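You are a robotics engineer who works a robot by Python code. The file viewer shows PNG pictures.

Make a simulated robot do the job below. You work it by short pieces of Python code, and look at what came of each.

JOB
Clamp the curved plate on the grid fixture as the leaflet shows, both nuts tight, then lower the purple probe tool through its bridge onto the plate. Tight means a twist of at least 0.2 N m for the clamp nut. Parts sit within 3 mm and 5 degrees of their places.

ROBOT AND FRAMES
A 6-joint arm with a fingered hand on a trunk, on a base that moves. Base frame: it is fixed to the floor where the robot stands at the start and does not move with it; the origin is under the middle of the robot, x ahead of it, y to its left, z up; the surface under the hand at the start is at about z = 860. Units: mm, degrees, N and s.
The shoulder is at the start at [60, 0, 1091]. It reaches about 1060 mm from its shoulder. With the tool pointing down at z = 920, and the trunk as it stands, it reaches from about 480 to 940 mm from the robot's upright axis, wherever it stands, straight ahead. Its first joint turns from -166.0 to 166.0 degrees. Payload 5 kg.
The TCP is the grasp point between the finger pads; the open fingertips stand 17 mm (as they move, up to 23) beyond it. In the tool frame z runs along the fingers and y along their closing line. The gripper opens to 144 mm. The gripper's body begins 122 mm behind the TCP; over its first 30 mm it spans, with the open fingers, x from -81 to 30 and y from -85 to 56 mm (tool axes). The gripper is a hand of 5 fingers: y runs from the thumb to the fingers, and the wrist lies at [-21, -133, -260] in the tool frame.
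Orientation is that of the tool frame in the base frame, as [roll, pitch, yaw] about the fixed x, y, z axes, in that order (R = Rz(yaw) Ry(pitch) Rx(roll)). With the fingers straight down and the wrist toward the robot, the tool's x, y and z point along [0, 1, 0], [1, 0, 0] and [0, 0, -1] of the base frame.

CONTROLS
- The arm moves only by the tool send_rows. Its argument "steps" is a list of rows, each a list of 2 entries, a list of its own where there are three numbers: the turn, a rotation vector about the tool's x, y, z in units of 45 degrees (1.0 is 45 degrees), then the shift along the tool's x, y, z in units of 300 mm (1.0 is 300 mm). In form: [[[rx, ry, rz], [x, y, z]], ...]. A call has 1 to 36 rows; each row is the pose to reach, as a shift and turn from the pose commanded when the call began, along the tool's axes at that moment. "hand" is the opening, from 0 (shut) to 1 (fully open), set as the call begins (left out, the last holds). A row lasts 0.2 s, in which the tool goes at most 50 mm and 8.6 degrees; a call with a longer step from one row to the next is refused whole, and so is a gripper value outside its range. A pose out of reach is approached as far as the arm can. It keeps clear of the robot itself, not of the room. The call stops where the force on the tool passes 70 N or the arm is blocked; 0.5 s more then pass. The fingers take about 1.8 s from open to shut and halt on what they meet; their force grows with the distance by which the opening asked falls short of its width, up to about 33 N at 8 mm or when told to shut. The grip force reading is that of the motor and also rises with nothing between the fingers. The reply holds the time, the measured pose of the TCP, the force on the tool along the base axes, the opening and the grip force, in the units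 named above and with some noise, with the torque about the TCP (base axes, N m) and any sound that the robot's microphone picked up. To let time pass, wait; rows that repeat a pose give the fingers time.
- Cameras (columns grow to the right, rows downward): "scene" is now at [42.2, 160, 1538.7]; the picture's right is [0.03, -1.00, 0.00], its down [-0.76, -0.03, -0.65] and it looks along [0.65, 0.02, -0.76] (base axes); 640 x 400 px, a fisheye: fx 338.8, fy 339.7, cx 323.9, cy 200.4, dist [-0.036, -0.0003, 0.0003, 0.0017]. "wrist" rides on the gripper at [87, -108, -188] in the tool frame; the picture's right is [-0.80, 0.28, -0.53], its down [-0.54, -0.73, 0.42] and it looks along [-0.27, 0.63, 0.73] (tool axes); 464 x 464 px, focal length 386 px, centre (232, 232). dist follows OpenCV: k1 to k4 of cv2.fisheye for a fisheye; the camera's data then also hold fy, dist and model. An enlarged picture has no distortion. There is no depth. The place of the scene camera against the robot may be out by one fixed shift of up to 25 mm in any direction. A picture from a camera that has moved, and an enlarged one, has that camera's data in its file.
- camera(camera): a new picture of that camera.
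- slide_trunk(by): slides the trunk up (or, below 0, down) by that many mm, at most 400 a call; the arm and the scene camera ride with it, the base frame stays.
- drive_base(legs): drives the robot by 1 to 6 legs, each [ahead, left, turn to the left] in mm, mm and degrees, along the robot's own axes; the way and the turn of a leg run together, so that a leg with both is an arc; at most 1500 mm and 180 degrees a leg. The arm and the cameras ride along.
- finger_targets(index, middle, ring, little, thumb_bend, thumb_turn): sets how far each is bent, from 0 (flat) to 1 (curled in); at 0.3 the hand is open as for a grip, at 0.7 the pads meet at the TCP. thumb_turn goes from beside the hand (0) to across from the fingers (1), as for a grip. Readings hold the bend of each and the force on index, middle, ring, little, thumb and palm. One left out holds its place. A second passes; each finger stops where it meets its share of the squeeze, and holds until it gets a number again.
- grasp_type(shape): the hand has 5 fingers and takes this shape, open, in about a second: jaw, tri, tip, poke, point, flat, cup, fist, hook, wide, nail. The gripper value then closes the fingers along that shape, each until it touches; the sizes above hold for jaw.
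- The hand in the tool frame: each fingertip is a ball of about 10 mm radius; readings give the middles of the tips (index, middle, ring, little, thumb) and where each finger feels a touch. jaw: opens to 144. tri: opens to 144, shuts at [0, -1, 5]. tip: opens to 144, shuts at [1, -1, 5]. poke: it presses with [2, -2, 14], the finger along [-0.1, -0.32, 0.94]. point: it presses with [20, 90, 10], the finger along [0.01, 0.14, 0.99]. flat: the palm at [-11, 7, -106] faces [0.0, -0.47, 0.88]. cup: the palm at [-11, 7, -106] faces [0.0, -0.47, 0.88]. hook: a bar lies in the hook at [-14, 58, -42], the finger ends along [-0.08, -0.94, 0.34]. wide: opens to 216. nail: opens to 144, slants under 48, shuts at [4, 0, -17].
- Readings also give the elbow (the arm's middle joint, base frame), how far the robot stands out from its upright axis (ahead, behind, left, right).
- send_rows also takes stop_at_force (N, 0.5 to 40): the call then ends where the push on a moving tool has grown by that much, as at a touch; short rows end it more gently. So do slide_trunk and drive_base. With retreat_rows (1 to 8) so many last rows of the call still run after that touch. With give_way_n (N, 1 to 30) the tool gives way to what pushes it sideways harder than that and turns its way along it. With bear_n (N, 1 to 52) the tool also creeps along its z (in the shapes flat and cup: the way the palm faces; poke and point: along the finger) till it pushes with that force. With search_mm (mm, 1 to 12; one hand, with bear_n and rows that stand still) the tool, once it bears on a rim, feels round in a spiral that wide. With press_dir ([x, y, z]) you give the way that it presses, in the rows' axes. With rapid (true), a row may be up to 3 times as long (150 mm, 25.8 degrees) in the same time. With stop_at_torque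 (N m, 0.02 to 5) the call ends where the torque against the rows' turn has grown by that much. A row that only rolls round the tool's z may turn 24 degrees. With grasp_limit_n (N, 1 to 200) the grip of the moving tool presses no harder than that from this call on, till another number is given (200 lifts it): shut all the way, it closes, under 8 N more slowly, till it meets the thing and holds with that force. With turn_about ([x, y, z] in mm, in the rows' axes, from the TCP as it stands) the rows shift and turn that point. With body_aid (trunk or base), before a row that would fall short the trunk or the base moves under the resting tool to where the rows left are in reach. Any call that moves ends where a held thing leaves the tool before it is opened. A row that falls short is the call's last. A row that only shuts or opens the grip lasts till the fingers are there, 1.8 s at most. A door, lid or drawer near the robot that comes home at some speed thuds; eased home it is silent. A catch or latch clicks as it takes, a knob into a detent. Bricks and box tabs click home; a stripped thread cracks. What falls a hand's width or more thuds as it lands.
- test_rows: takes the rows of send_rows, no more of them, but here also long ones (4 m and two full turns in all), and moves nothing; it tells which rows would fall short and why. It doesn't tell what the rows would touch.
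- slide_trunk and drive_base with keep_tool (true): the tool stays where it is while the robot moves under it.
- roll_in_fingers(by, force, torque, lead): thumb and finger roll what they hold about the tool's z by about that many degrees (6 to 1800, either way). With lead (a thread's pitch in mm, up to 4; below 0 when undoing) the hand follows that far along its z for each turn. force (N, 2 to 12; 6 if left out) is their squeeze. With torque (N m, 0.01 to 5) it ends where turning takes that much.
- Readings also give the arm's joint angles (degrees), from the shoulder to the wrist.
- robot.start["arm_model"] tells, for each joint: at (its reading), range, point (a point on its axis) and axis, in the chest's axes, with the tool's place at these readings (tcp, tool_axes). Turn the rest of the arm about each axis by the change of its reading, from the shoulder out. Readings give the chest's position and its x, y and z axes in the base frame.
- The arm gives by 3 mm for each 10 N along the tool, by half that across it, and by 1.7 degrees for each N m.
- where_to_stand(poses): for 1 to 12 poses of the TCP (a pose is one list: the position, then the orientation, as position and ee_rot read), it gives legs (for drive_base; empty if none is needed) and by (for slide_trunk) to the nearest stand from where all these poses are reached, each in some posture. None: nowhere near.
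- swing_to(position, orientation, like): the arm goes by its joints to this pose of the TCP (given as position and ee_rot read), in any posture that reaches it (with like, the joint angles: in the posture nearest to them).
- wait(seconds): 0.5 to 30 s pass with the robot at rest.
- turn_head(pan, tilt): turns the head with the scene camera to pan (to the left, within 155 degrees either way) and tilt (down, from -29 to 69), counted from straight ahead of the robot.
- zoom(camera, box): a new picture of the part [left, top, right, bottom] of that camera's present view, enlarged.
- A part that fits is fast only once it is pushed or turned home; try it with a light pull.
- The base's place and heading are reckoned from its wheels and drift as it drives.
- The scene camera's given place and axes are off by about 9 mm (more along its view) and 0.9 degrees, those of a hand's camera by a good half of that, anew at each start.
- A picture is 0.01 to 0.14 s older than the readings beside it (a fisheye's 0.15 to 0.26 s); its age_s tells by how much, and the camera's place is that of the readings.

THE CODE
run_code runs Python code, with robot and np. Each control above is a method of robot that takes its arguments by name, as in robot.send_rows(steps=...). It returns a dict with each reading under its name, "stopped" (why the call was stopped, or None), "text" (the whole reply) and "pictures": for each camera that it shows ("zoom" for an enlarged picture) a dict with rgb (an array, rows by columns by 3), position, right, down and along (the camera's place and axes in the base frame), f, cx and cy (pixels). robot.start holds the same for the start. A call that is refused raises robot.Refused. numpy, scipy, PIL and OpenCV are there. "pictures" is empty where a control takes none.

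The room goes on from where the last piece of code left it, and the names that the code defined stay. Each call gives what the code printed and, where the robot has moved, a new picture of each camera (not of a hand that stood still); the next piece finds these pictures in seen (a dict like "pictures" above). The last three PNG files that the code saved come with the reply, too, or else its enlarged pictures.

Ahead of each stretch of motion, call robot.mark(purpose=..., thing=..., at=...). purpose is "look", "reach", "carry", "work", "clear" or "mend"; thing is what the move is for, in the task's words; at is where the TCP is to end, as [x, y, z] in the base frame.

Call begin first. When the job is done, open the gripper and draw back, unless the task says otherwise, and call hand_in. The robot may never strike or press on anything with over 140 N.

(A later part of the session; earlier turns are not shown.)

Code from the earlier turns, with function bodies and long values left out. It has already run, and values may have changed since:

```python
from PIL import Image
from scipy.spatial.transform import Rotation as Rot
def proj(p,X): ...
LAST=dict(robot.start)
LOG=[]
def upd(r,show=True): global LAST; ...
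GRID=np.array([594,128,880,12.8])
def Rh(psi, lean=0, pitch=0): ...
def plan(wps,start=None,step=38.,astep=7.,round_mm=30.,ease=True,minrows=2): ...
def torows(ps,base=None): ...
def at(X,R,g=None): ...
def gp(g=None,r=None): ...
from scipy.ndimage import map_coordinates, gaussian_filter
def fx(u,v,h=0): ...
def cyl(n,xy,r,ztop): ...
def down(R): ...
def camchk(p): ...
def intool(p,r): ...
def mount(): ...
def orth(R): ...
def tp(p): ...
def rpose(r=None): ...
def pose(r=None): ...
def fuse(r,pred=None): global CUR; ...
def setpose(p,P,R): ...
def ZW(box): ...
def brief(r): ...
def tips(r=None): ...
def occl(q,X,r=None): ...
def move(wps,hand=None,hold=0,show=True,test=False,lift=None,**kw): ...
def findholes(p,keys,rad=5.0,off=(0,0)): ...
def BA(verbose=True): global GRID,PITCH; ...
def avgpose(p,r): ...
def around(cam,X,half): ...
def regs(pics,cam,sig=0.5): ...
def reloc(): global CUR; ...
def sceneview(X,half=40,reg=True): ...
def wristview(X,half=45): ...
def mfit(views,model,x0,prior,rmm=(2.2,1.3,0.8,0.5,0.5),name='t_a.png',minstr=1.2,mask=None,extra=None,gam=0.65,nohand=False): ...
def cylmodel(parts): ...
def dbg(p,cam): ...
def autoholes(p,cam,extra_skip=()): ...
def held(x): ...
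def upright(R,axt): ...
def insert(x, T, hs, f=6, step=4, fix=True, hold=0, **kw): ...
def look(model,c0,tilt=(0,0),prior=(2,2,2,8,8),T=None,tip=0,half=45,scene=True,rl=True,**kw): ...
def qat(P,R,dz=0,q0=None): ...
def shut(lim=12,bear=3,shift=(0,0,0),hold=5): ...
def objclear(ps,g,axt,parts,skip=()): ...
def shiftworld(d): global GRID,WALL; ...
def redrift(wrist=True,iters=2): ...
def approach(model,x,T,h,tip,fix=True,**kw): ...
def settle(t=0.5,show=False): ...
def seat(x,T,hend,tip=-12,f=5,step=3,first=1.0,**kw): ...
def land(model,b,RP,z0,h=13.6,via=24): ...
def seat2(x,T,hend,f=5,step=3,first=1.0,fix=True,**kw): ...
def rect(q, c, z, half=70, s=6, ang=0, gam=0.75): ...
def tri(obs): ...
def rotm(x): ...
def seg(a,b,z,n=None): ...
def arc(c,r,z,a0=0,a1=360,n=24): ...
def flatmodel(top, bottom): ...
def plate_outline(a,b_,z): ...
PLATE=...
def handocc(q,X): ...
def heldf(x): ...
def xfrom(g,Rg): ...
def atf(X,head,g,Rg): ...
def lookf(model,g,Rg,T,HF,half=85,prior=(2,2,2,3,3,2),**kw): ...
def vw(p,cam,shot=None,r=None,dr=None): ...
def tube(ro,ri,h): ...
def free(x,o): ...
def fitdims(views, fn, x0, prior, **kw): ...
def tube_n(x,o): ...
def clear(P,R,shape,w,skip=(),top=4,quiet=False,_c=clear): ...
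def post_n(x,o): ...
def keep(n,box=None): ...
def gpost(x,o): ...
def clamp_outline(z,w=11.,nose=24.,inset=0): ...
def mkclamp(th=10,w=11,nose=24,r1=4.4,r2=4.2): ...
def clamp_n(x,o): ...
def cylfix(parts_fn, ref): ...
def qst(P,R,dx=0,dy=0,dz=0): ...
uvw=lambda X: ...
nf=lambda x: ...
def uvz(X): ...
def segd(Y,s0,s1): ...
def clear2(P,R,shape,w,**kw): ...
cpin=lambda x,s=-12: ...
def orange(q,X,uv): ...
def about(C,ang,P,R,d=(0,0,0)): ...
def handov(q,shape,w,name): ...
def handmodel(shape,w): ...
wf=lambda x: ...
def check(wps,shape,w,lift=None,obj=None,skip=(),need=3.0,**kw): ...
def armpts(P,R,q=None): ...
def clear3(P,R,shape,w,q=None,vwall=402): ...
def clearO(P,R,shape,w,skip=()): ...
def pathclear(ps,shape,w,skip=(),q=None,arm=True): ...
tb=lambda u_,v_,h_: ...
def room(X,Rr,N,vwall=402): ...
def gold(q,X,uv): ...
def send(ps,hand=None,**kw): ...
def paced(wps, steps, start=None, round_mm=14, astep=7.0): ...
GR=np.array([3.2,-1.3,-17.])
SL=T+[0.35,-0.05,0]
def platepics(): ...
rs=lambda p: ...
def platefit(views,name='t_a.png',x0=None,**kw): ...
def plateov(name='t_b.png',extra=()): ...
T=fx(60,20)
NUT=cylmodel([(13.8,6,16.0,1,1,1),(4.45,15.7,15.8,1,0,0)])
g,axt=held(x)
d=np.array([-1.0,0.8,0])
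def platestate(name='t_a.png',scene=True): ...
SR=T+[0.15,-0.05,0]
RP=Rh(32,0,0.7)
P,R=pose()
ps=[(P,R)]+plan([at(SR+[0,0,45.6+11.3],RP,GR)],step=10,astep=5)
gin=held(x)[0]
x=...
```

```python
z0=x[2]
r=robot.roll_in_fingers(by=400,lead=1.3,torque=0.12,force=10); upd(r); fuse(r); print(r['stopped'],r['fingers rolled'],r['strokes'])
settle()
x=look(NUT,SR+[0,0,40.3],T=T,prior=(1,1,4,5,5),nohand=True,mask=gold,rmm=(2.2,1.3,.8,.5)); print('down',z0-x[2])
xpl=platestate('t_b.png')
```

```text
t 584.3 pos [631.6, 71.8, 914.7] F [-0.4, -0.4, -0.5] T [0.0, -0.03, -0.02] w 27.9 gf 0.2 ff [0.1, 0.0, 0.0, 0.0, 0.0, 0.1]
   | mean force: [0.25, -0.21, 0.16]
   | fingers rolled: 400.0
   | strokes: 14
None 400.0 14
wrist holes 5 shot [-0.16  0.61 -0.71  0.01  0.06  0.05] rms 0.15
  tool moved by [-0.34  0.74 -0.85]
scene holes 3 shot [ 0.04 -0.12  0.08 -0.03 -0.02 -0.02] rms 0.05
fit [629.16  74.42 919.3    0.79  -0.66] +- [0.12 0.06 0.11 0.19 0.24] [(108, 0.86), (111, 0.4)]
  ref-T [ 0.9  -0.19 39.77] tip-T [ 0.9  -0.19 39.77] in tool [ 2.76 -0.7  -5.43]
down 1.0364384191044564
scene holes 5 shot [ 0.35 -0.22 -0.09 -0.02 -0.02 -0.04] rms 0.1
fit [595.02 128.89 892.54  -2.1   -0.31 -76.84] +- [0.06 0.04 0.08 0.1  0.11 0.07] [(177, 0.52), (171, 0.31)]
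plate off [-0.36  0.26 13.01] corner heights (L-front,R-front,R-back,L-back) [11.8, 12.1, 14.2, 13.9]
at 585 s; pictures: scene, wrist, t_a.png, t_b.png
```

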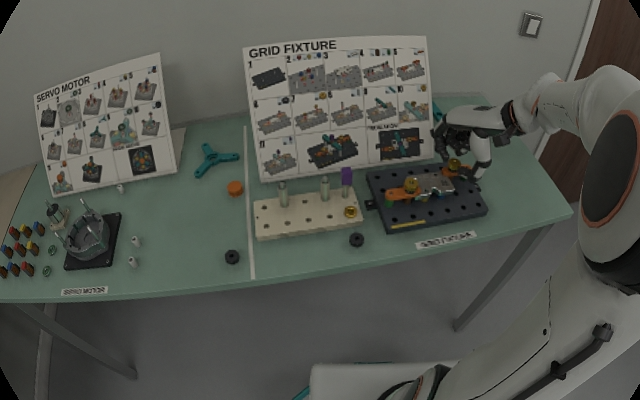

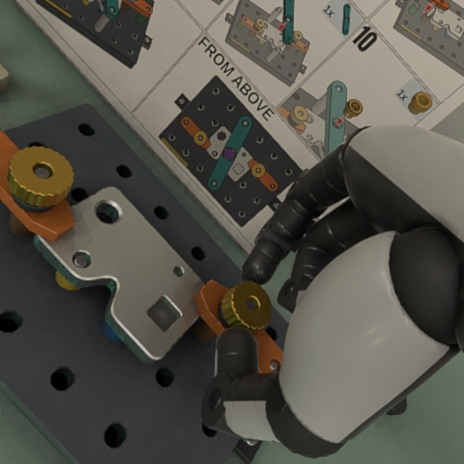

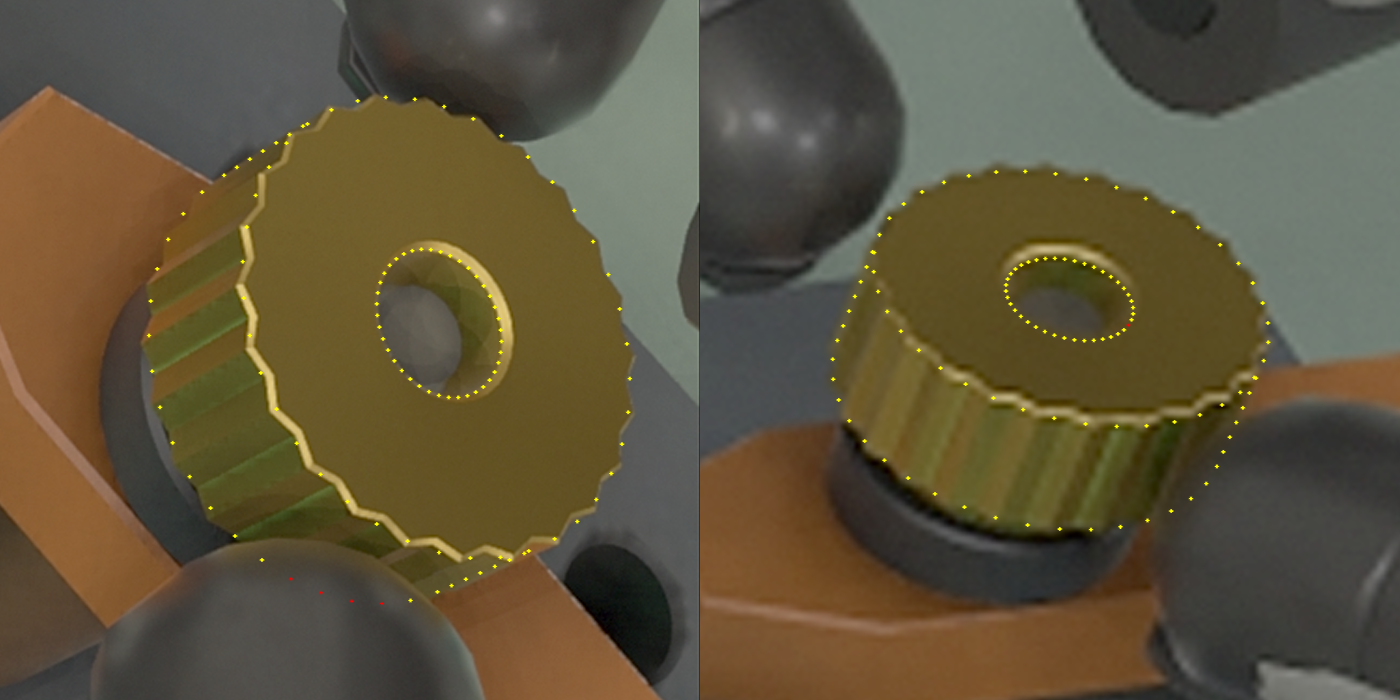

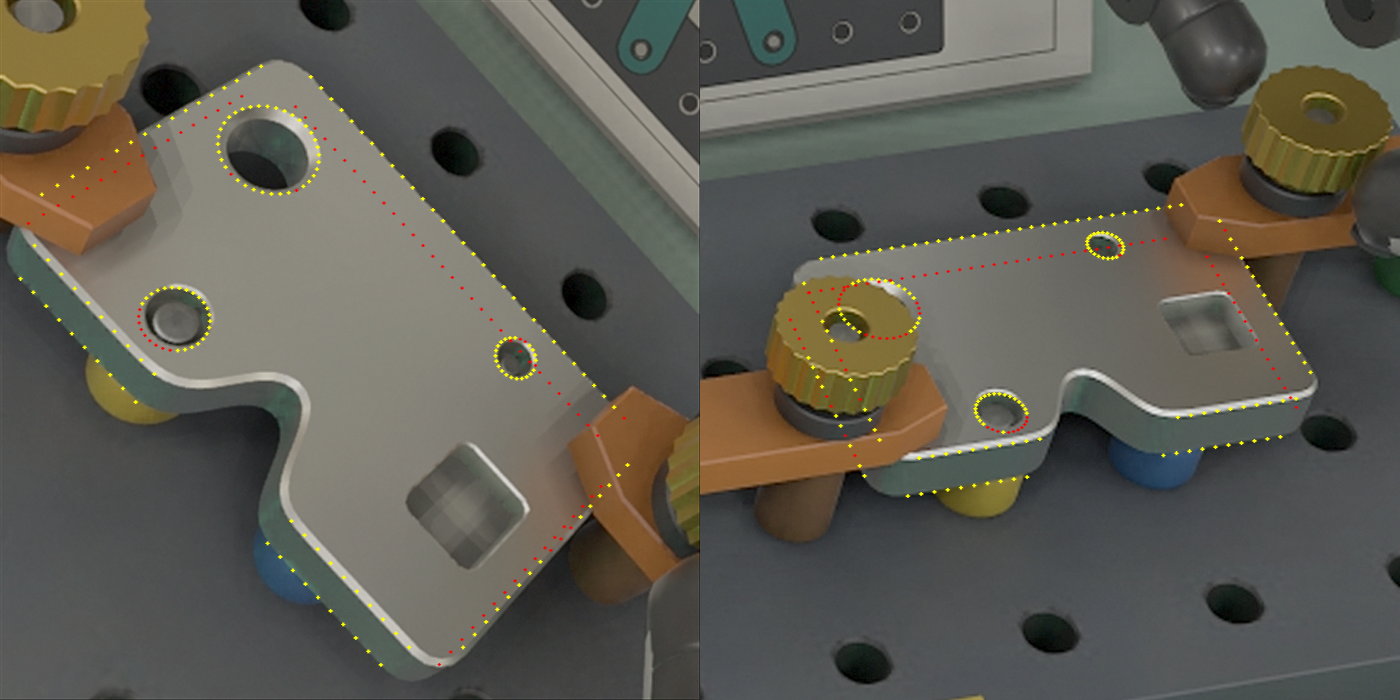

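```python
z0=x[2]; A1=wristview(SR+[0,0,50],35)
r=robot.roll_in_fingers(by=200,lead=1.25,torque=0.3,force=12); upd(r); fuse(r); print(r['stopped'],r['fingers rolled'],r['strokes']); print(r['ee_rot'],r['text'][-300:])
settle()
x=look(NUT,SR+[0,0,40.],T=T,prior=(1,1,4,5,5),nohand=True,mask=gold,rmm=(2.2,1.3,.8,.5)); print('down',z0-x[2])
xpl=platestate('t_b.png')
```

```text
t 603.7 pos [631.6, 71.8, 914.4] F [0.5, 0.0, 0.0] T [-0.03, -0.05, 0.03] w 27.2 gf 0.0 ff [0.0, 0.0, 0.0, 0.0, 0.1, 0.1]
   | mean force: [0.23, -0.26, 0.06]
   | fingers rolled: 198.0
   | strokes: 8
None 198.0 8
[179.1, -0.5, 122.0] unk travel left (down, up): [-378.0, 212.0]
robot x, y, heading: [71.0, 178.6, 0.2]
stands out: [635.0, 319.0, 319.0, 319.0]
chest position: [70.8, 181.2, 968.5]
chest axes: [[1.0, -0.0006, -0.0007], [0.0006, 1.0, 0.0], [0.0007, 0.0, 1.0]]
head pan, tilt: [1.9, 49.7]
fingers rolled: 198.0
strokes: 8
wrist holes 5 shot [-0.2   0.52 -0.45  0.03  0.05  0.02] rms 0.1
  tool moved by [-0.37  0.66 -0.59]
scene holes 3 shot [ 0.04 -0.11  0.08 -0.03 -0.02 -0.02] rms 0.04
fit [629.64  74.28 919.08   0.48  -0.47] +- [0.12 0.06 0.11 0.18 0.24] [(108, 0.94), (110, 0.37)]
  ref-T [ 1.37 -0.33 39.54] tip-T [ 1.37 -0.33 39.54] in tool [ 2.38 -0.34 -5.25]
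down 0.22465273675766184
scene holes 5 shot [ 0.35 -0.21 -0.09 -0.02 -0.02 -0.04] rms 0.095
fit [595.11 128.85 892.48  -2.18  -0.32 -76.84] +- [0.06 0.04 0.08 0.1  0.11 0.08] [(176, 0.54), (168, 0.45)]
plate off [-0.28  0.22 12.94] corner heights (L-front,R-front,R-back,L-back) [11.7, 12.0, 14.2, 13.9]
at 604 s; pictures: scene, wrist, t_a.png, t_b.png
```

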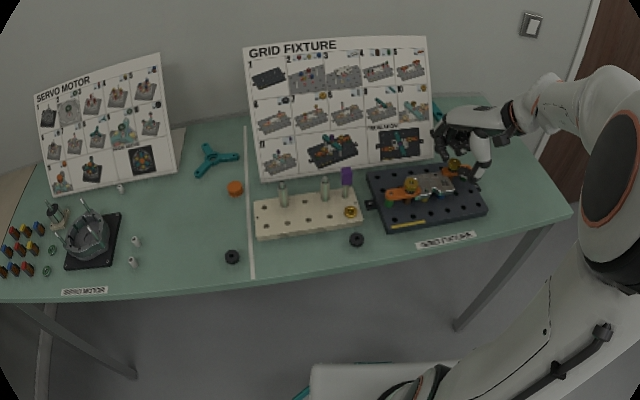

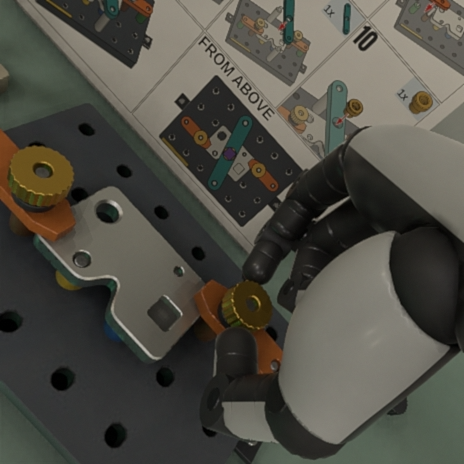

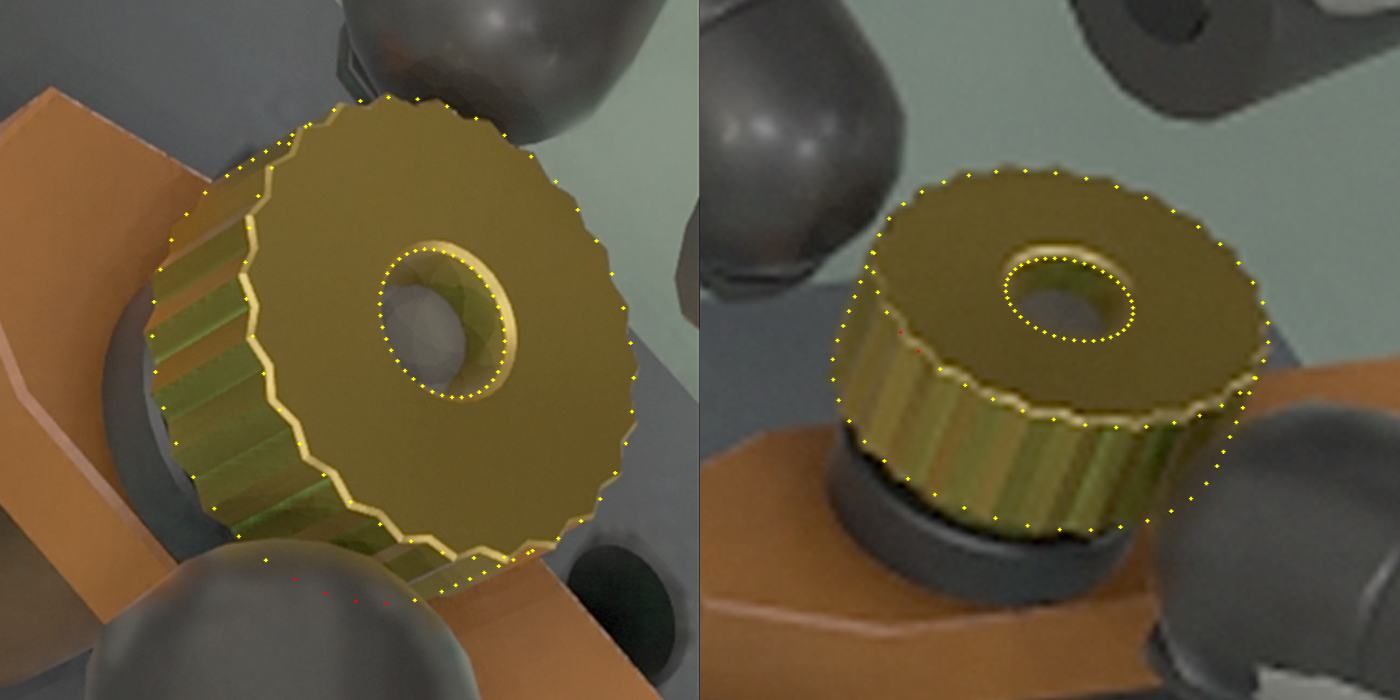

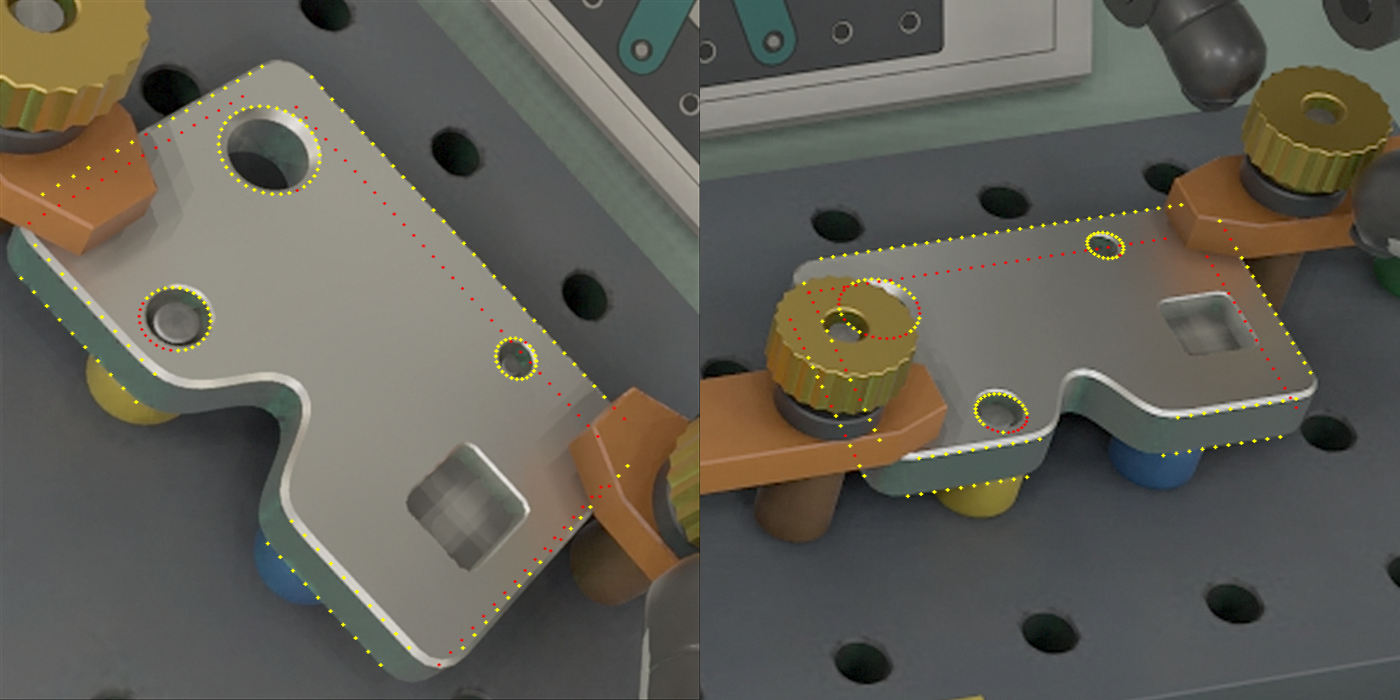

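```python
def twist(r,C):
    F=np.array(r.get('mean force',r['contact_force'])); P=np.array(r['position']); return np.array(r['ft_torque'])[2]+np.cross((P-C)/1000,F)[2]
r=shut(lim=28,bear=0); print(r['fingertips'][0],r['fingertips'][4])
r0=settle(show=True); print('twist at rest',twist(r0,SR))
P,R=pose(); C=np.r_[SR[:2],P[2]]
if min(r['finger forces'][0],r['finger forces'][4])>8:
    ps=[about(C,-a,P,R) for a in np.arange(2.5,61,2.5)]
    print(robot.test_rows(steps=torows(ps))['text'].split('\n')[0])
    r=send(ps,stop_at_torque=0.3); print('twist',twist(r,SR),'turned',np.degrees(Rot.from_matrix(pose()[1]@R.T).as_rotvec())[2],r['fingertips'][0],r['fingertips'][4])
    r=settle(show=True); print('twist',twist(r,SR))
```

```text
t 606.1 pos [631.4, 74.1, 912.3] F [-1.2, -0.3, -0.5] T [0.0, 0.0, 0.0] w 20.2 gf 27.7 ff [24.0, 0.0, 0.1, 0.0, 25.4, 0.0]
   | mean force: [-0.35, -0.69, -0.13]
   | touch: [[3.7, 12.5, -16.2], -, -, -, [2.8, -14.3, -18.3]]
   rows 6 miss [ 0.08  0.79 -0.75] [-0.04 -0.04  0.02] q [26.9, 3.2, 0.0, 113.4, 27.2, 59.4, -99.0]
[4.2, 18.1, -15.7] [3.6, -22.7, -17.7]
t 606.6 pos [631.4, 74.1, 912.3] F [-0.8, -0.2, -0.6] T [0.01, -0.02, -0.03] w 20.2 gf 27.9 ff [23.9, 0.0, 0.1, 0.0, 25.6, 0.0]
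   | mean force: [-1.46, -0.58, 0.14]
   | touch: [[3.4, 12.2, -15.9], -, -, -, [3.1, -15.2, -18.0]]
twist at rest -0.03239304641297895
every row is in reach
t 614.7 pos [630.4, 74.9, 913.7] F [6.4, 11.4, -0.7] T [-0.24, 0.09, 0.14] w 18.2 gf 28.3 ff [25.5, 0.1, 0.0, 0.0, 23.7, 0.0]
   | touch: [[2.0, 11.6, -16.5], -, -, -, [4.7, -13.4, -18.5]]
   rows 24 miss [0.62 1.66 0.51] [-0.12  0.01  0.1 ] q [9.6, -8.2, 0.0, 125.4, -31.9, 32.6, 27.3]
twist 0.1603992103786801 turned -59.89630820591447 [4.2, 18.1, -15.7] [8.1, -21.2, -19.4]
t 615.2 pos [630.4, 75.3, 913.7] F [6.7, 12.5, 0.1] T [-0.24, 0.07, 0.1] w 17.9 gf 28.2 ff [25.5, 0.0, 0.0, 0.0, 24.9, 0.1]
   | mean force: [6.67, 12.55, -0.1]
   | touch: [[1.5, 12.1, -15.8], -, -, -, [5.3, -14.1, -19.2]]
twist 0.11991909076378121
at 615 s; pictures: scene, wrist
```

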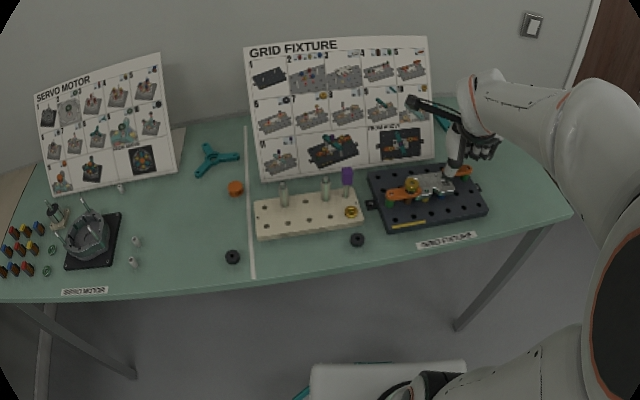

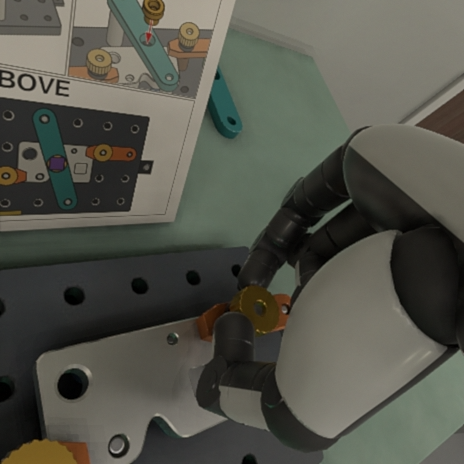

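```python
reloc(); P,R=pose()
A2=wristview(SR+[0,0,50],42)
x=mfit([A2],NUT,np.r_[SR+[0,0,39.8],0,0],(1,1,.5,1,1),nohand=True,mask=gold); print(x[:3]-SR,'in tool',R.T@(x[:3]-P),R.T@(SR+[0,0,39.8]-P))
Image.fromarray(np.hstack([rect(q_,SR,SR[2]+55.8,half=20,s=16,ang=0) for q_ in (A1,A2)])).save('t_b.png')
print(LAST['bend'],LOG[-4]['bend'])
```

```text
wrist holes 6 shot [ 0.31  1.02 -0.09  0.1  -0.03  0.05] rms 0.14
  tool moved by [ 0.5   1.38 -0.29]
fit [628.45  74.55 919.75   0.57  -1.57] +- [0.12 0.21 0.23 0.24 0.22] [(96, 0.88)]
[ 0.03 -0.   40.22] in tool [-1.94 -1.27 -6.62] [-1.96 -1.3  -6.21]
[0.73, 1.0, 1.0, 1.0, 0.49, 1.0] [0.73, 1.0, 1.0, 1.0, 0.48, 1.0]
at 615 s; pictures: t_a.png, t_b.png
```

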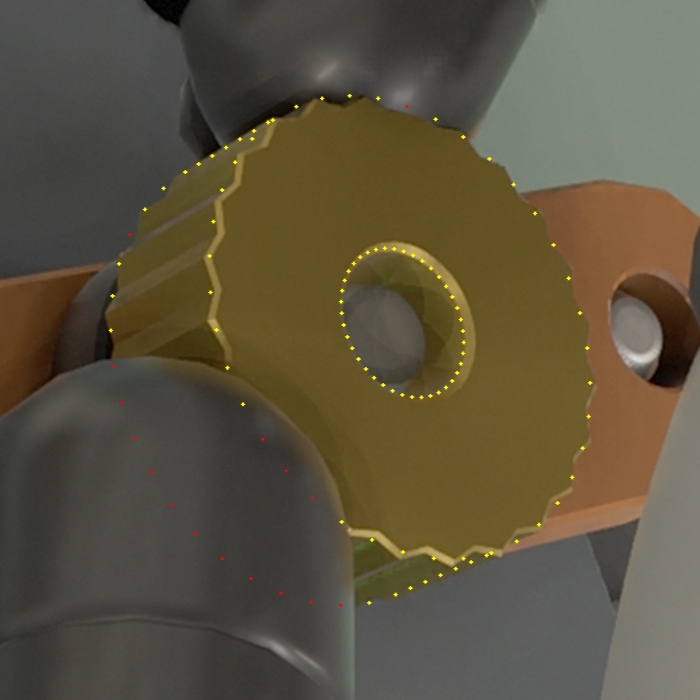

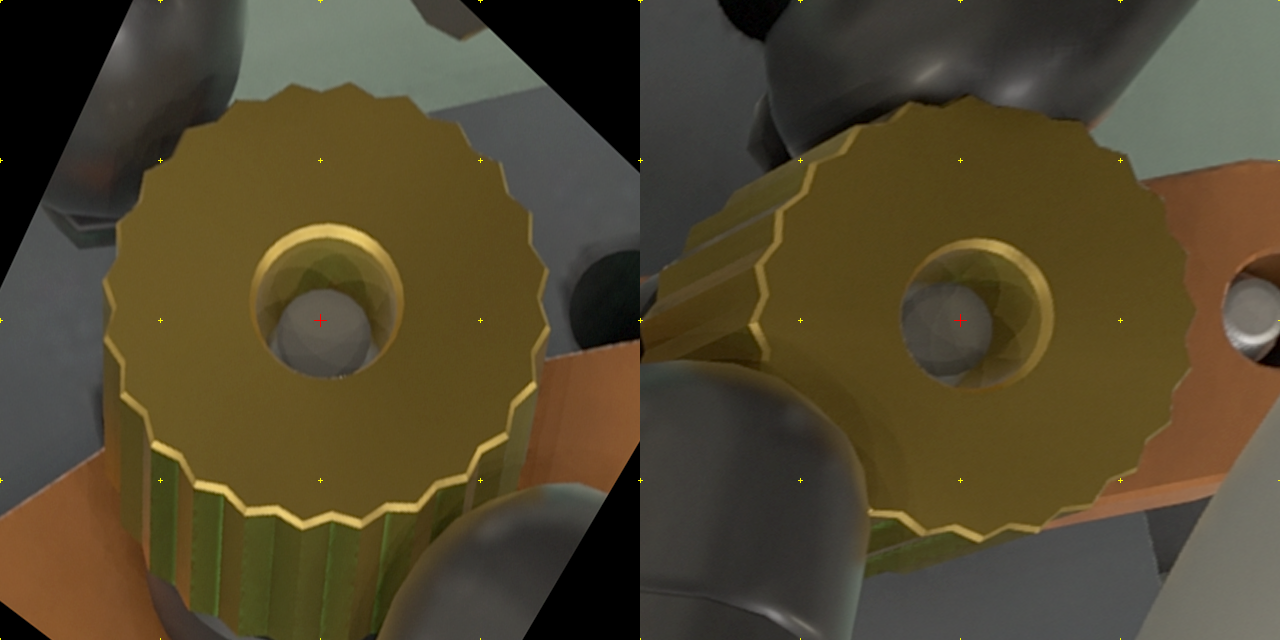

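```python
cyl('nutR',fx(60,20),14,GRID[2]+56.5)
P,R=pose(); sx=-R[:,0]*2.0
robot.mark(purpose='mend',thing='second gold clamp nut',at=[float(v) for v in SR+[0,0,57]])
ps=[(P+sx*0.5,R),(P+sx,R),(P+sx+[0,0,4],R),(P+sx+[0,0,14],R)]
ps+=plan([(np.r_[SR[:2],GRID[2]+82],Rh(10,0,0))],start=ps[-1],step=14,astep=7)
r=send(ps,hand=0.25)
r=upd(robot.grasp_type(shape='tri')); fuse(r,pose()); print(r['fingertips'])
r=move([(np.r_[SR[:2],GRID[2]+80],Rh(45,0,0))],hand=0.26,minrows=7); print(r['fingertips'])
```

```text
t 618.0 pos [625.5, 69.7, 961.4] F [0.3, 0.4, -0.6] T [0.01, 0.01, 0.02] w 36.8 gf 0.1 ff [0.1, 0.1, 0.1, 0.0, 0.1, 0.0]
   rows 12 miss [-2.92 -4.85 -0.13] [-0.15 -0.33 -0.6 ] q [22.7, -6.6, 0.0, 116.5, 16.7, 47.8, -62.2]
t 618.9 pos [625.4, 69.7, 961.2] F [-0.7, 0.1, 0.0] T [-0.02, -0.02, 0.01] w 136.8 gf 0.0 ff [0.1, 0.1, 0.0, 0.0, 0.1, 0.0]
[[11.3, 80.8, 4.0], [-13.3, 75.4, 7.1], [-35.9, -9.7, -78.9], [-51.2, -12.1, -88.4], [1.4, -81.1, 3.3]]
t 621.0 pos [628.7, 76.6, 959.9] F [-0.5, 0.1, -0.1] T [0.01, 0.0, 0.0] w 39.3 gf 0.1 ff [0.1, 0.0, 0.0, 0.0, 0.0, 0.0]
   rows 8 miss [0.14 1.02 0.18] [ 0.11 -0.03  0.2 ] q [27.2, 5.2, 0.0, 104.0, 18.4, 76.0, -109.7]
[[11.3, 27.8, 5.1], [-11.1, 29.0, 4.7], [-35.9, -9.7, -78.9], [-51.7, -12.2, -87.6], [-0.3, -30.6, 5.3]]
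at 621 s; pictures: scene, wrist
```

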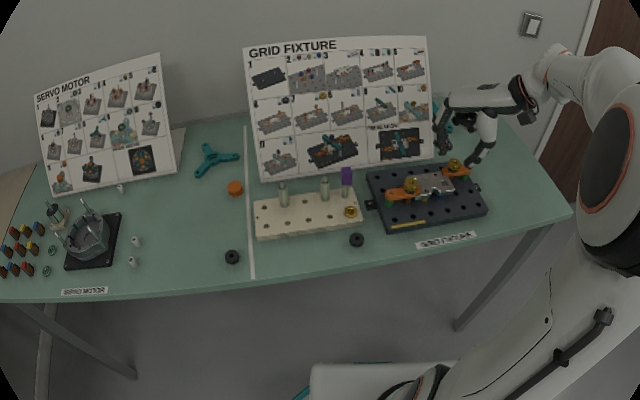

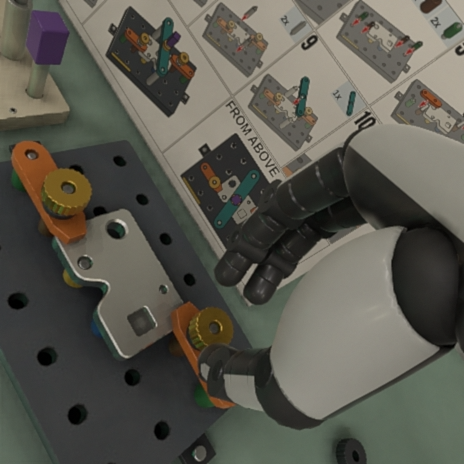

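```python
settle(); reloc()
def nuth(S,name='t_a.png'):
    x=mfit([sceneview(S+[0,0,50])],NUT,np.r_[S+[0,0,40.3],0,0],(.02,.02,1,.05,.05),nohand=True,mask=gold,name=name,rmm=(1.3,.8,.5,.5)); return x[2]-S[2]
print('right',nuth(SR),'left',nuth(SL,'t_b.png'))
x=look(NUT,SR+[0,0,40.3],T=SR,prior=(1,1,.3,1,1),rl=False,scene=False,nohand=True,mask=gold)
GTRI=np.array([0,0.2,5.]); RP=Rh(45,0,0); c=np.r_[x[:2],SR[2]+52]
robot.mark(purpose='reach',thing='second gold clamp nut',at=[float(v) for v in at(c,RP,GTRI)[0]])
r=move([at(c+[0,0,16],RP,GTRI),at(c,RP,GTRI)],step=5,round_mm=2,stop_at_force=3)
if not r['stopped']:
    r=shut(lim=30,bear=0); print(r['fingertips'])
    r0=settle(show=True); print('twist at rest',twist(r0,SR)); reloc()
    B1=wristview(SR+[0,0,50],42); x=mfit([B1],NUT,np.r_[SR+[0,0,40.3],0,0],(1,1,.3,1,1),nohand=True,mask=gold); print(held(x))
```

```text
wrist holes 10 shot [ 0.63 -0.39 -0.15 -0.11 -0.04  0.02] rms 0.11
  tool moved by [ 0.75 -0.7  -0.09]
scene holes 1 shot [-0.   -0.11  0.06 -0.04 -0.01 -0.02] rms 0.01
fit [628.43  74.57 920.07   0.02   0.03] +- [0.02 0.02 0.06 0.05 0.05] [(112, 0.25)]
scene holes 7 shot [ 0.18 -0.12  0.06 -0.03 -0.01 -0.04] rms 0.08
fit [562.86 182.62 919.99   0.01   0.01] +- [0.02 0.02 0.06 0.05 0.05] [(112, 0.25)]
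right 40.53378542103724 left 40.45306599917876
fit [628.43  74.71 919.86   1.21  -0.08] +- [0.19 0.1  0.24 0.27 0.38] [(93, 0.71)]
  ref-T [ 0.01  0.16 40.33] tip-T [ 0.01  0.16 40.33] in tool [ 0.25 -1.21 39.91]
t 623.3 pos [628.7, 73.8, 936.9] F [0.4, -0.3, 0.1] T [0.03, -0.01, 0.01] w 36.8 gf 0.0 ff [0.0, 0.1, 0.0, 0.0, 0.0, 0.0]
   rows 7 miss [ 0.21 -0.38  0.18] [0.11 0.18 0.  ] q [27.4, 6.2, 0.0, 106.0, 20.1, 73.2, -110.4]
t 625.6 pos [627.7, 73.7, 936.5] F [-1.2, -2.0, 0.2] T [0.03, 0.0, -0.01] w 16.1 gf 29.7 ff [14.4, 13.2, 0.0, 0.0, 27.7, 0.1]
   | mean force: [-0.17, -0.06, 0.13]
   | touch: [[9.0, 11.9, 5.7], [-7.7, 10.5, 4.4], -, -, [-0.1, -13.0, 4.2]]
   rows 6 miss [-0.4  -0.24 -0.11] [0.05 0.09 0.  ] q [27.4, 6.2, 0.0, 106.1, 20.1, 73.2, -110.4]
[[13.9, 16.9, 5.8], [-12.6, 16.5, 4.4], [-34.5, -7.7, -91.9], [-51.9, -8.3, -100.8], [-0.1, -20.7, 3.7]]
t 626.1 pos [627.7, 73.7, 936.5] F [-1.9, -2.2, 0.3] T [0.04, -0.03, -0.05] w 16.0 gf 29.5 ff [14.3, 13.2, 0.1, 0.1, 27.8, 0.0]
   | mean force: [-1.08, -2.09, -0.21]
   | touch: [[9.1, 12.1, 6.0], [-7.9, 10.8, 4.9], -, -, [-0.1, -12.9, 4.2]]
twist at rest -0.04942517412503028
wrist holes 9 shot [ 0.01 -0.11 -0.5  -0.07  0.04 -0.11] rms 0.14
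  tool moved by [-0.1  -0.61 -0.63]
fit [628.63  74.68 919.74   1.26   0.21] +- [0.21 0.09 0.23 0.26 0.34] [(86, 0.65)]
(array([ 0.36,  1.68, 16.18]), array([-0.01,  0.02, -1.  ]))
at 626 s; pictures: scene, wrist, t_b.png, t_a.png
```

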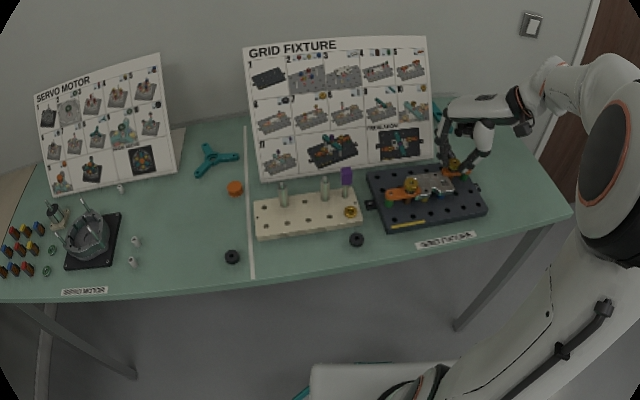

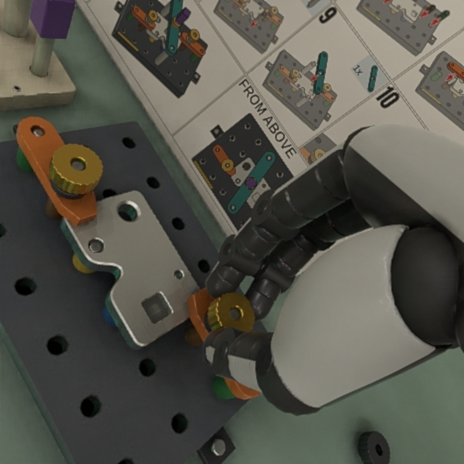

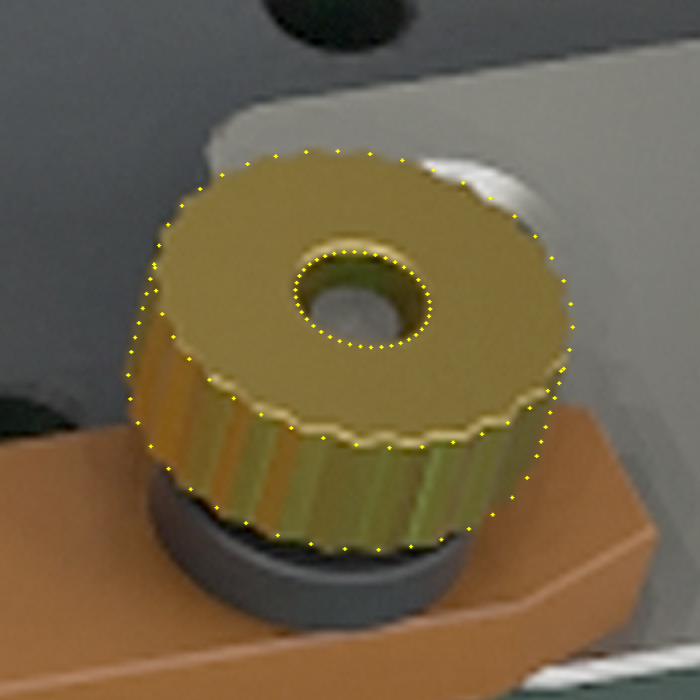

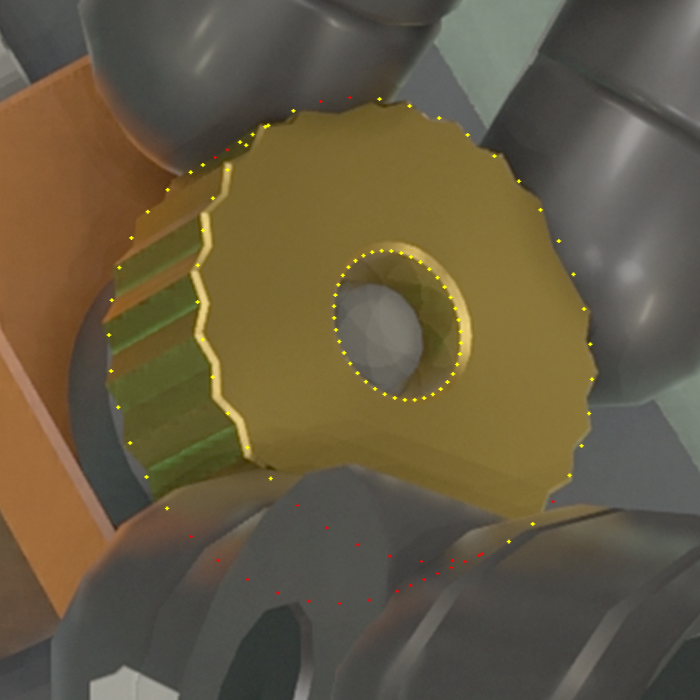

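```python
def phase(q,S,h=56.1):
    # angle of the knurls (24 teeth), from the bright chamfer on the camera's side
    c=mfit([q],NUT,np.r_[S+[0,0,h-16],0,0],(1,1,.05,.05,.05),nohand=True,mask=gold,name=None)[:3]+[0,0,16]
    a0=np.degrees(np.arctan2(*(q['position']-c)[1::-1])); an=a0+np.arange(-75,25,0.5); rr=np.arange(12,14.6,0.04)
    X=c+np.stack([np.outer(np.cos(np.radians(an)),rr),np.outer(np.sin(np.radians(an)),rr),np.zeros((len(an),len(rr)))],-1); uv=proj(q,X.reshape(-1,3))
    I=map_coordinates(gaussian_filter(q['rgb'].astype(float).sum(2),1),[uv[:,1],uv[:,0]],order=1).reshape(len(an),len(rr))
    rad=rr[I.argmax(1)]; rad=rad-np.polyval(np.polyfit(an,rad,2),an); z=(np.clip(rad,-.5,.5)*np.exp(1j*np.radians(an)*24)).mean()
    return round(np.degrees(np.angle(z))/24%15,2),round(abs(z),3)
def wturn(S,deg,stop,step=2.):
    P,R=pose(); C=np.r_[S[:2],P[2]]; ps=[about(C,-a,P,R) for a in np.arange(step,deg+0.01,step)]
    r=send(ps,stop_at_torque=stop); tw=[twist(r,S)]
    for k in range(1): r2=settle(); tw.append(twist(r2,S))
    print('turned',round(np.degrees(Rot.from_matrix(pose()[1]@R.T).as_rotvec())[2],1),'twist',np.round(tw,3),'F',r2['mean force'],r2['fingertips'][:2],r2['fingertips'][4]); return r
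robot.mark(purpose='work',thing='second gold clamp nut',at=[float(v) for v in pose()[0]])
print('phase',phase(B1,SR))
r=wturn(SR,12,0.32); B2=wristview(SR+[0,0,50],42); print('phase',phase(B2,SR))
Image.fromarray(np.hstack([rect(q_,SR,SR[2]+56.1,half=20,s=16,ang=0) for q_ in (B1,B2)])).save('t_b.png')
```

```text
fit [629.03  74.75 919.62   0.02   0.  ] +- [0.05 0.03 0.05 0.05 0.05] [(85, 0.75)]
phase (np.float64(1.73), np.float64(0.115))
t 627.8 pos [627.8, 74.8, 935.4] F [-3.2, -0.5, 0.3] T [0.0, -0.07, 0.15] w 15.1 gf 29.6 ff [17.7, 15.7, 0.0, 0.1, 29.3, 0.1]
   | touch: [[9.1, 11.3, 4.8], [-8.2, 12.2, 5.1], -, -, [-1.9, -12.4, 4.5]]
   rows 6 miss [ 0.14  0.72 -0.26] [-0.02 -0.18  0.16] q [26.5, 1.8, 0.0, 111.3, 23.3, 63.0, -97.5]
turned -11.7 twist [0.15 0.18] F [-2.74, -0.52, 0.27] [[12.9, 15.8, 5.3], [-12.0, 17.0, 5.1]] [-3.7, -21.1, 3.9]
fit [629.14  74.43 919.61   0.03   0.01] +- [0.05 0.03 0.05 0.05 0.05] [(90, 0.88)]
phase (np.float64(1.81), np.float64(0.144))
at 628 s; pictures: scene, wrist, t_b.png
```

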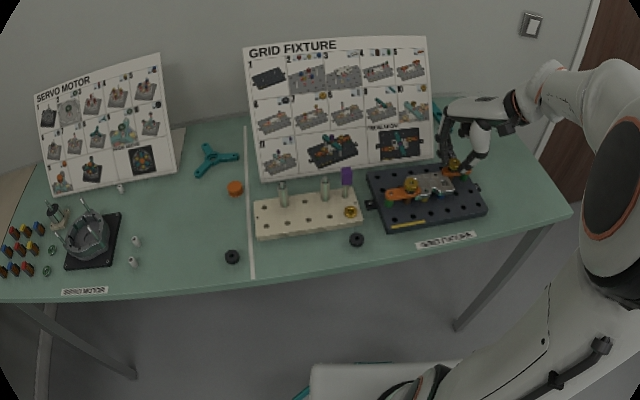

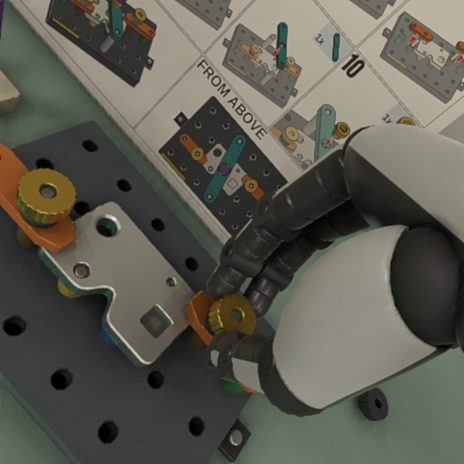

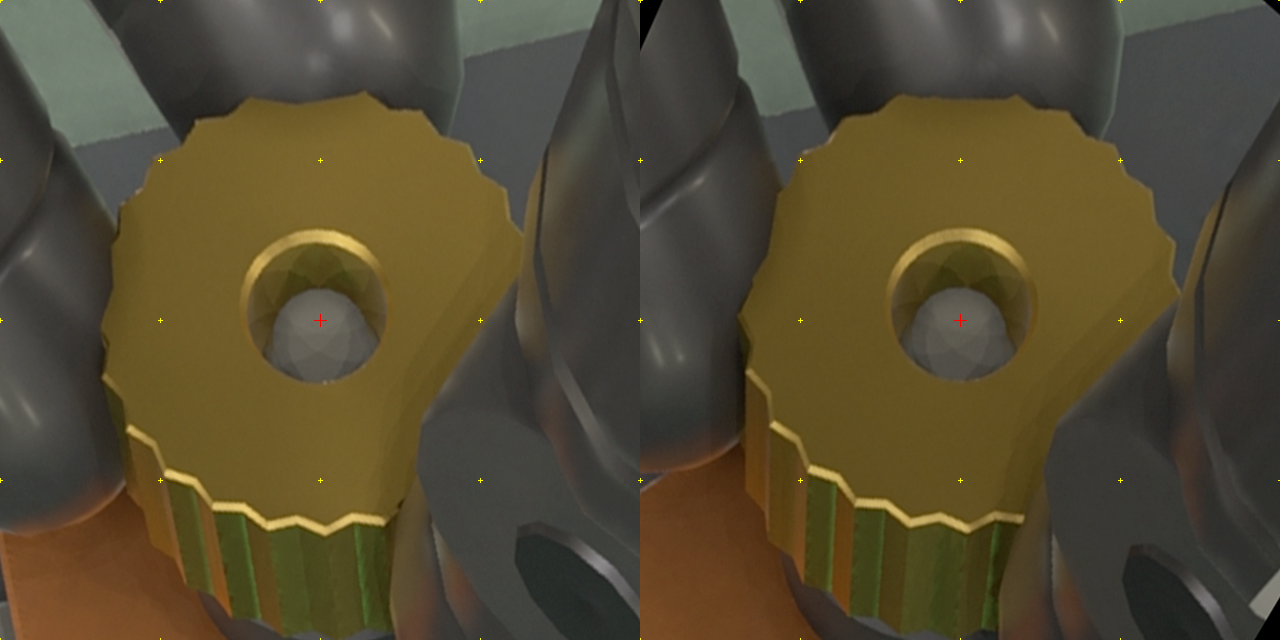

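```python
r=wturn(SR,14,0.17); B3=wristview(SR+[0,0,50],42); print('phase',phase(B3,SR)); print(r['text'][-200:])
Image.fromarray(np.hstack([rect(q_,SR,SR[2]+56.1,half=20,s=16,ang=0) for q_ in (B2,B3)])).save('t_b.png')
```

```text
t 630.9 pos [629.6, 80.5, 937.2] F [7.8, 12.9, 0.5] T [0.24, 0.0, 0.04] w 8.7 gf 30.4 ff [9.2, 15.2, 0.0, 0.1, 19.9, 0.0]
   | touch: [[6.3, 5.3, 6.1], [-9.8, 8.6, 5.0], -, -, [10.3, -3.6, 3.3]]
   rows 7 miss [1.8  5.8  1.67] [ 0.44  0.08 -0.07] q [23.9, -2.5, 0.0, 115.8, 23.0, 51.7, -78.0]
turned -14.0 twist [0.01 0.11] F [9.14, 13.86, -0.11] [[12.1, 11.5, 6.6], [-12.8, 14.0, 5.9]] [17.3, 2.9, -2.8]
fit [627.36  75.26 919.63   0.01   0.  ] +- [0.05 0.05 0.05 0.05 0.05] [(31, 1.03)]
phase (np.float64(4.02), np.float64(0.071))
178.7, 0.2]
stands out: [636.0, 319.0, 319.0, 319.0]
chest position: [71.5, 182.2, 968.0]
chest axes: [[1.0, -0.0003, -0.0013], [0.0003, 1.0, -0.001], [0.0013, 0.001, 1.0]]
head pan, tilt: [1.9, 49.7]
at 631 s; pictures: scene, wrist, t_b.png
```

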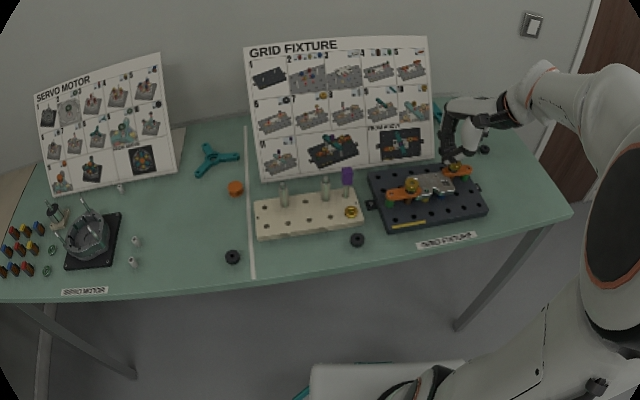

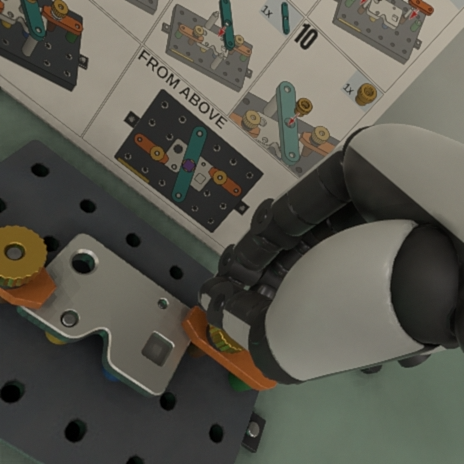

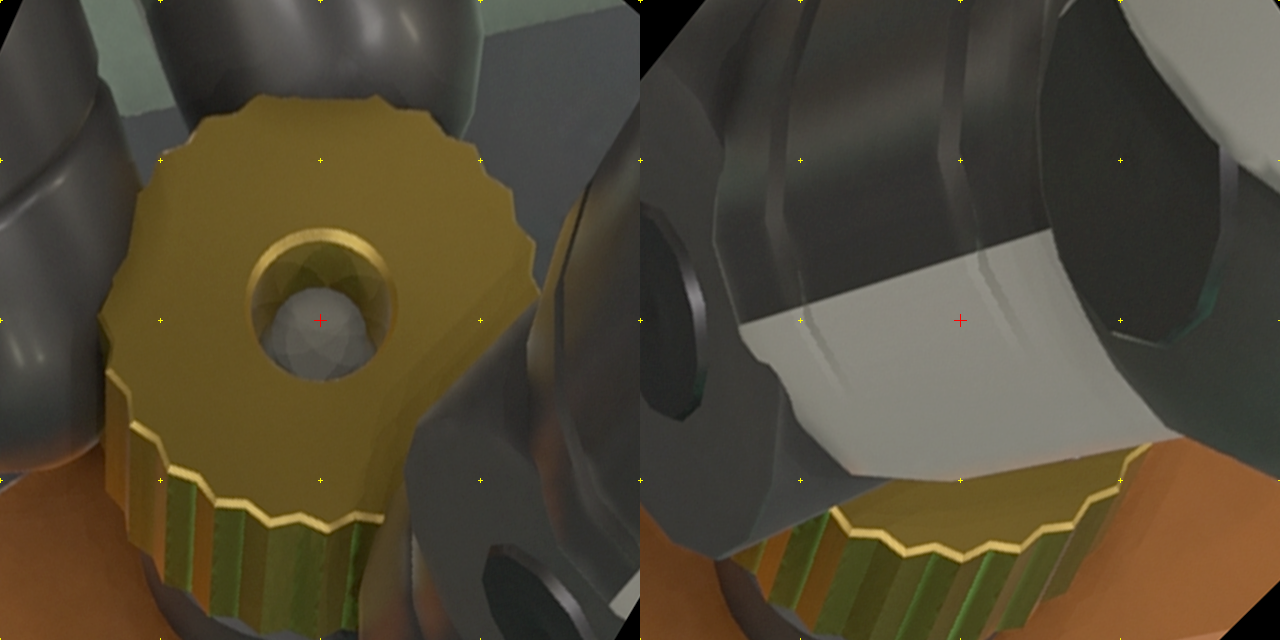

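```python
P,R=pose(); robot.mark(purpose='mend',thing='second gold clamp nut',at=[float(v) for v in SR+[0,0,72]])
ps=[(P+[0,0,h_],R) for h_ in (0.5,2,5,9,12,14,14)]
r=send(ps,hand=0.27); print(r['fingertips']); settle(); reloc()
B4=wristview(SR+[0,0,50],42); print('phase now',phase(B4,SR),'A1',phase(A1,SR),'A2',phase(A2,SR)); print(nuth(SR))
x=look(NUT,SR+[0,0,40.3],T=SR,prior=(1,1,.3,1,1),rl=False,scene=False,nohand=True,mask=gold)
xpl=platestate('t_b.png')
```

```text
t 634.1 pos [626.1, 73.1, 949.8] F [-0.6, 0.3, 0.6] T [0.04, 0.04, -0.02] w 39.2 gf 0.1 ff [0.0, 0.0, 0.0, 0.1, 0.0, 0.0]
   rows 7 miss [-4.  -7.3 -1.2] [-0.43  0.01 -0.25] q [24.4, -3.5, 0.0, 115.0, 21.5, 53.2, -77.3]
[[12.2, 29.9, 5.0], [-11.7, 30.1, 5.7], [-35.4, -9.8, -78.7], [-50.7, -10.7, -86.6], [-0.2, -30.5, 4.3]]
wrist holes 10 shot [ 0.73  0.82 -0.38  0.09 -0.1  -0.1 ] rms 0.195
  tool moved by [ 0.96  0.88 -0.22]
fit [628.84  74.42 919.63   0.02  -0.01] +- [0.04 0.03 0.05 0.05 0.05] [(111, 0.97)]
fit [629.07  74.22 919.63   0.05  -0.01] +- [0.05 0.02 0.05 0.05 0.05] [(101, 1.37)]
fit [628.72  74.03 919.62   0.01  -0.04] +- [0.03 0.05 0.05 0.05 0.05] [(91, 1.0)]
phase now (np.float64(2.76), np.float64(0.131)) A1 (np.float64(8.72), np.float64(0.131)) A2 (np.float64(2.2), np.float64(0.104))
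scene holes 1 shot [-0.01 -0.13  0.07 -0.04 -0.01 -0.03] rms 0.015
fit [628.42  74.57 920.12   0.01   0.02] +- [0.02 0.02 0.06 0.05 0.05] [(111, 0.25)]
40.58579716784686
fit [628.52  74.54 919.8    0.8   -0.37] +- [0.18 0.1  0.22 0.27 0.3 ] [(110, 0.72)]
  ref-T [ 0.1  -0.01 40.27] tip-T [ 0.1  -0.01 40.27] in tool [-0.07  1.5  29.83]
scene holes 5 shot [ 0.36 -0.24 -0.09 -0.02 -0.02 -0.03] rms 0.095
fit [595.09 128.87 892.53  -2.22  -0.15 -77.02] +- [0.06 0.04 0.08 0.11 0.11 0.07] [(166, 0.52), (173, 0.43)]
plate off [-0.3   0.24 13.  ] corner heights (L-front,R-front,R-back,L-back) [11.6, 12.2, 14.4, 13.8]
at 635 s; pictures: scene, wrist, t_a.png, t_b.png
```

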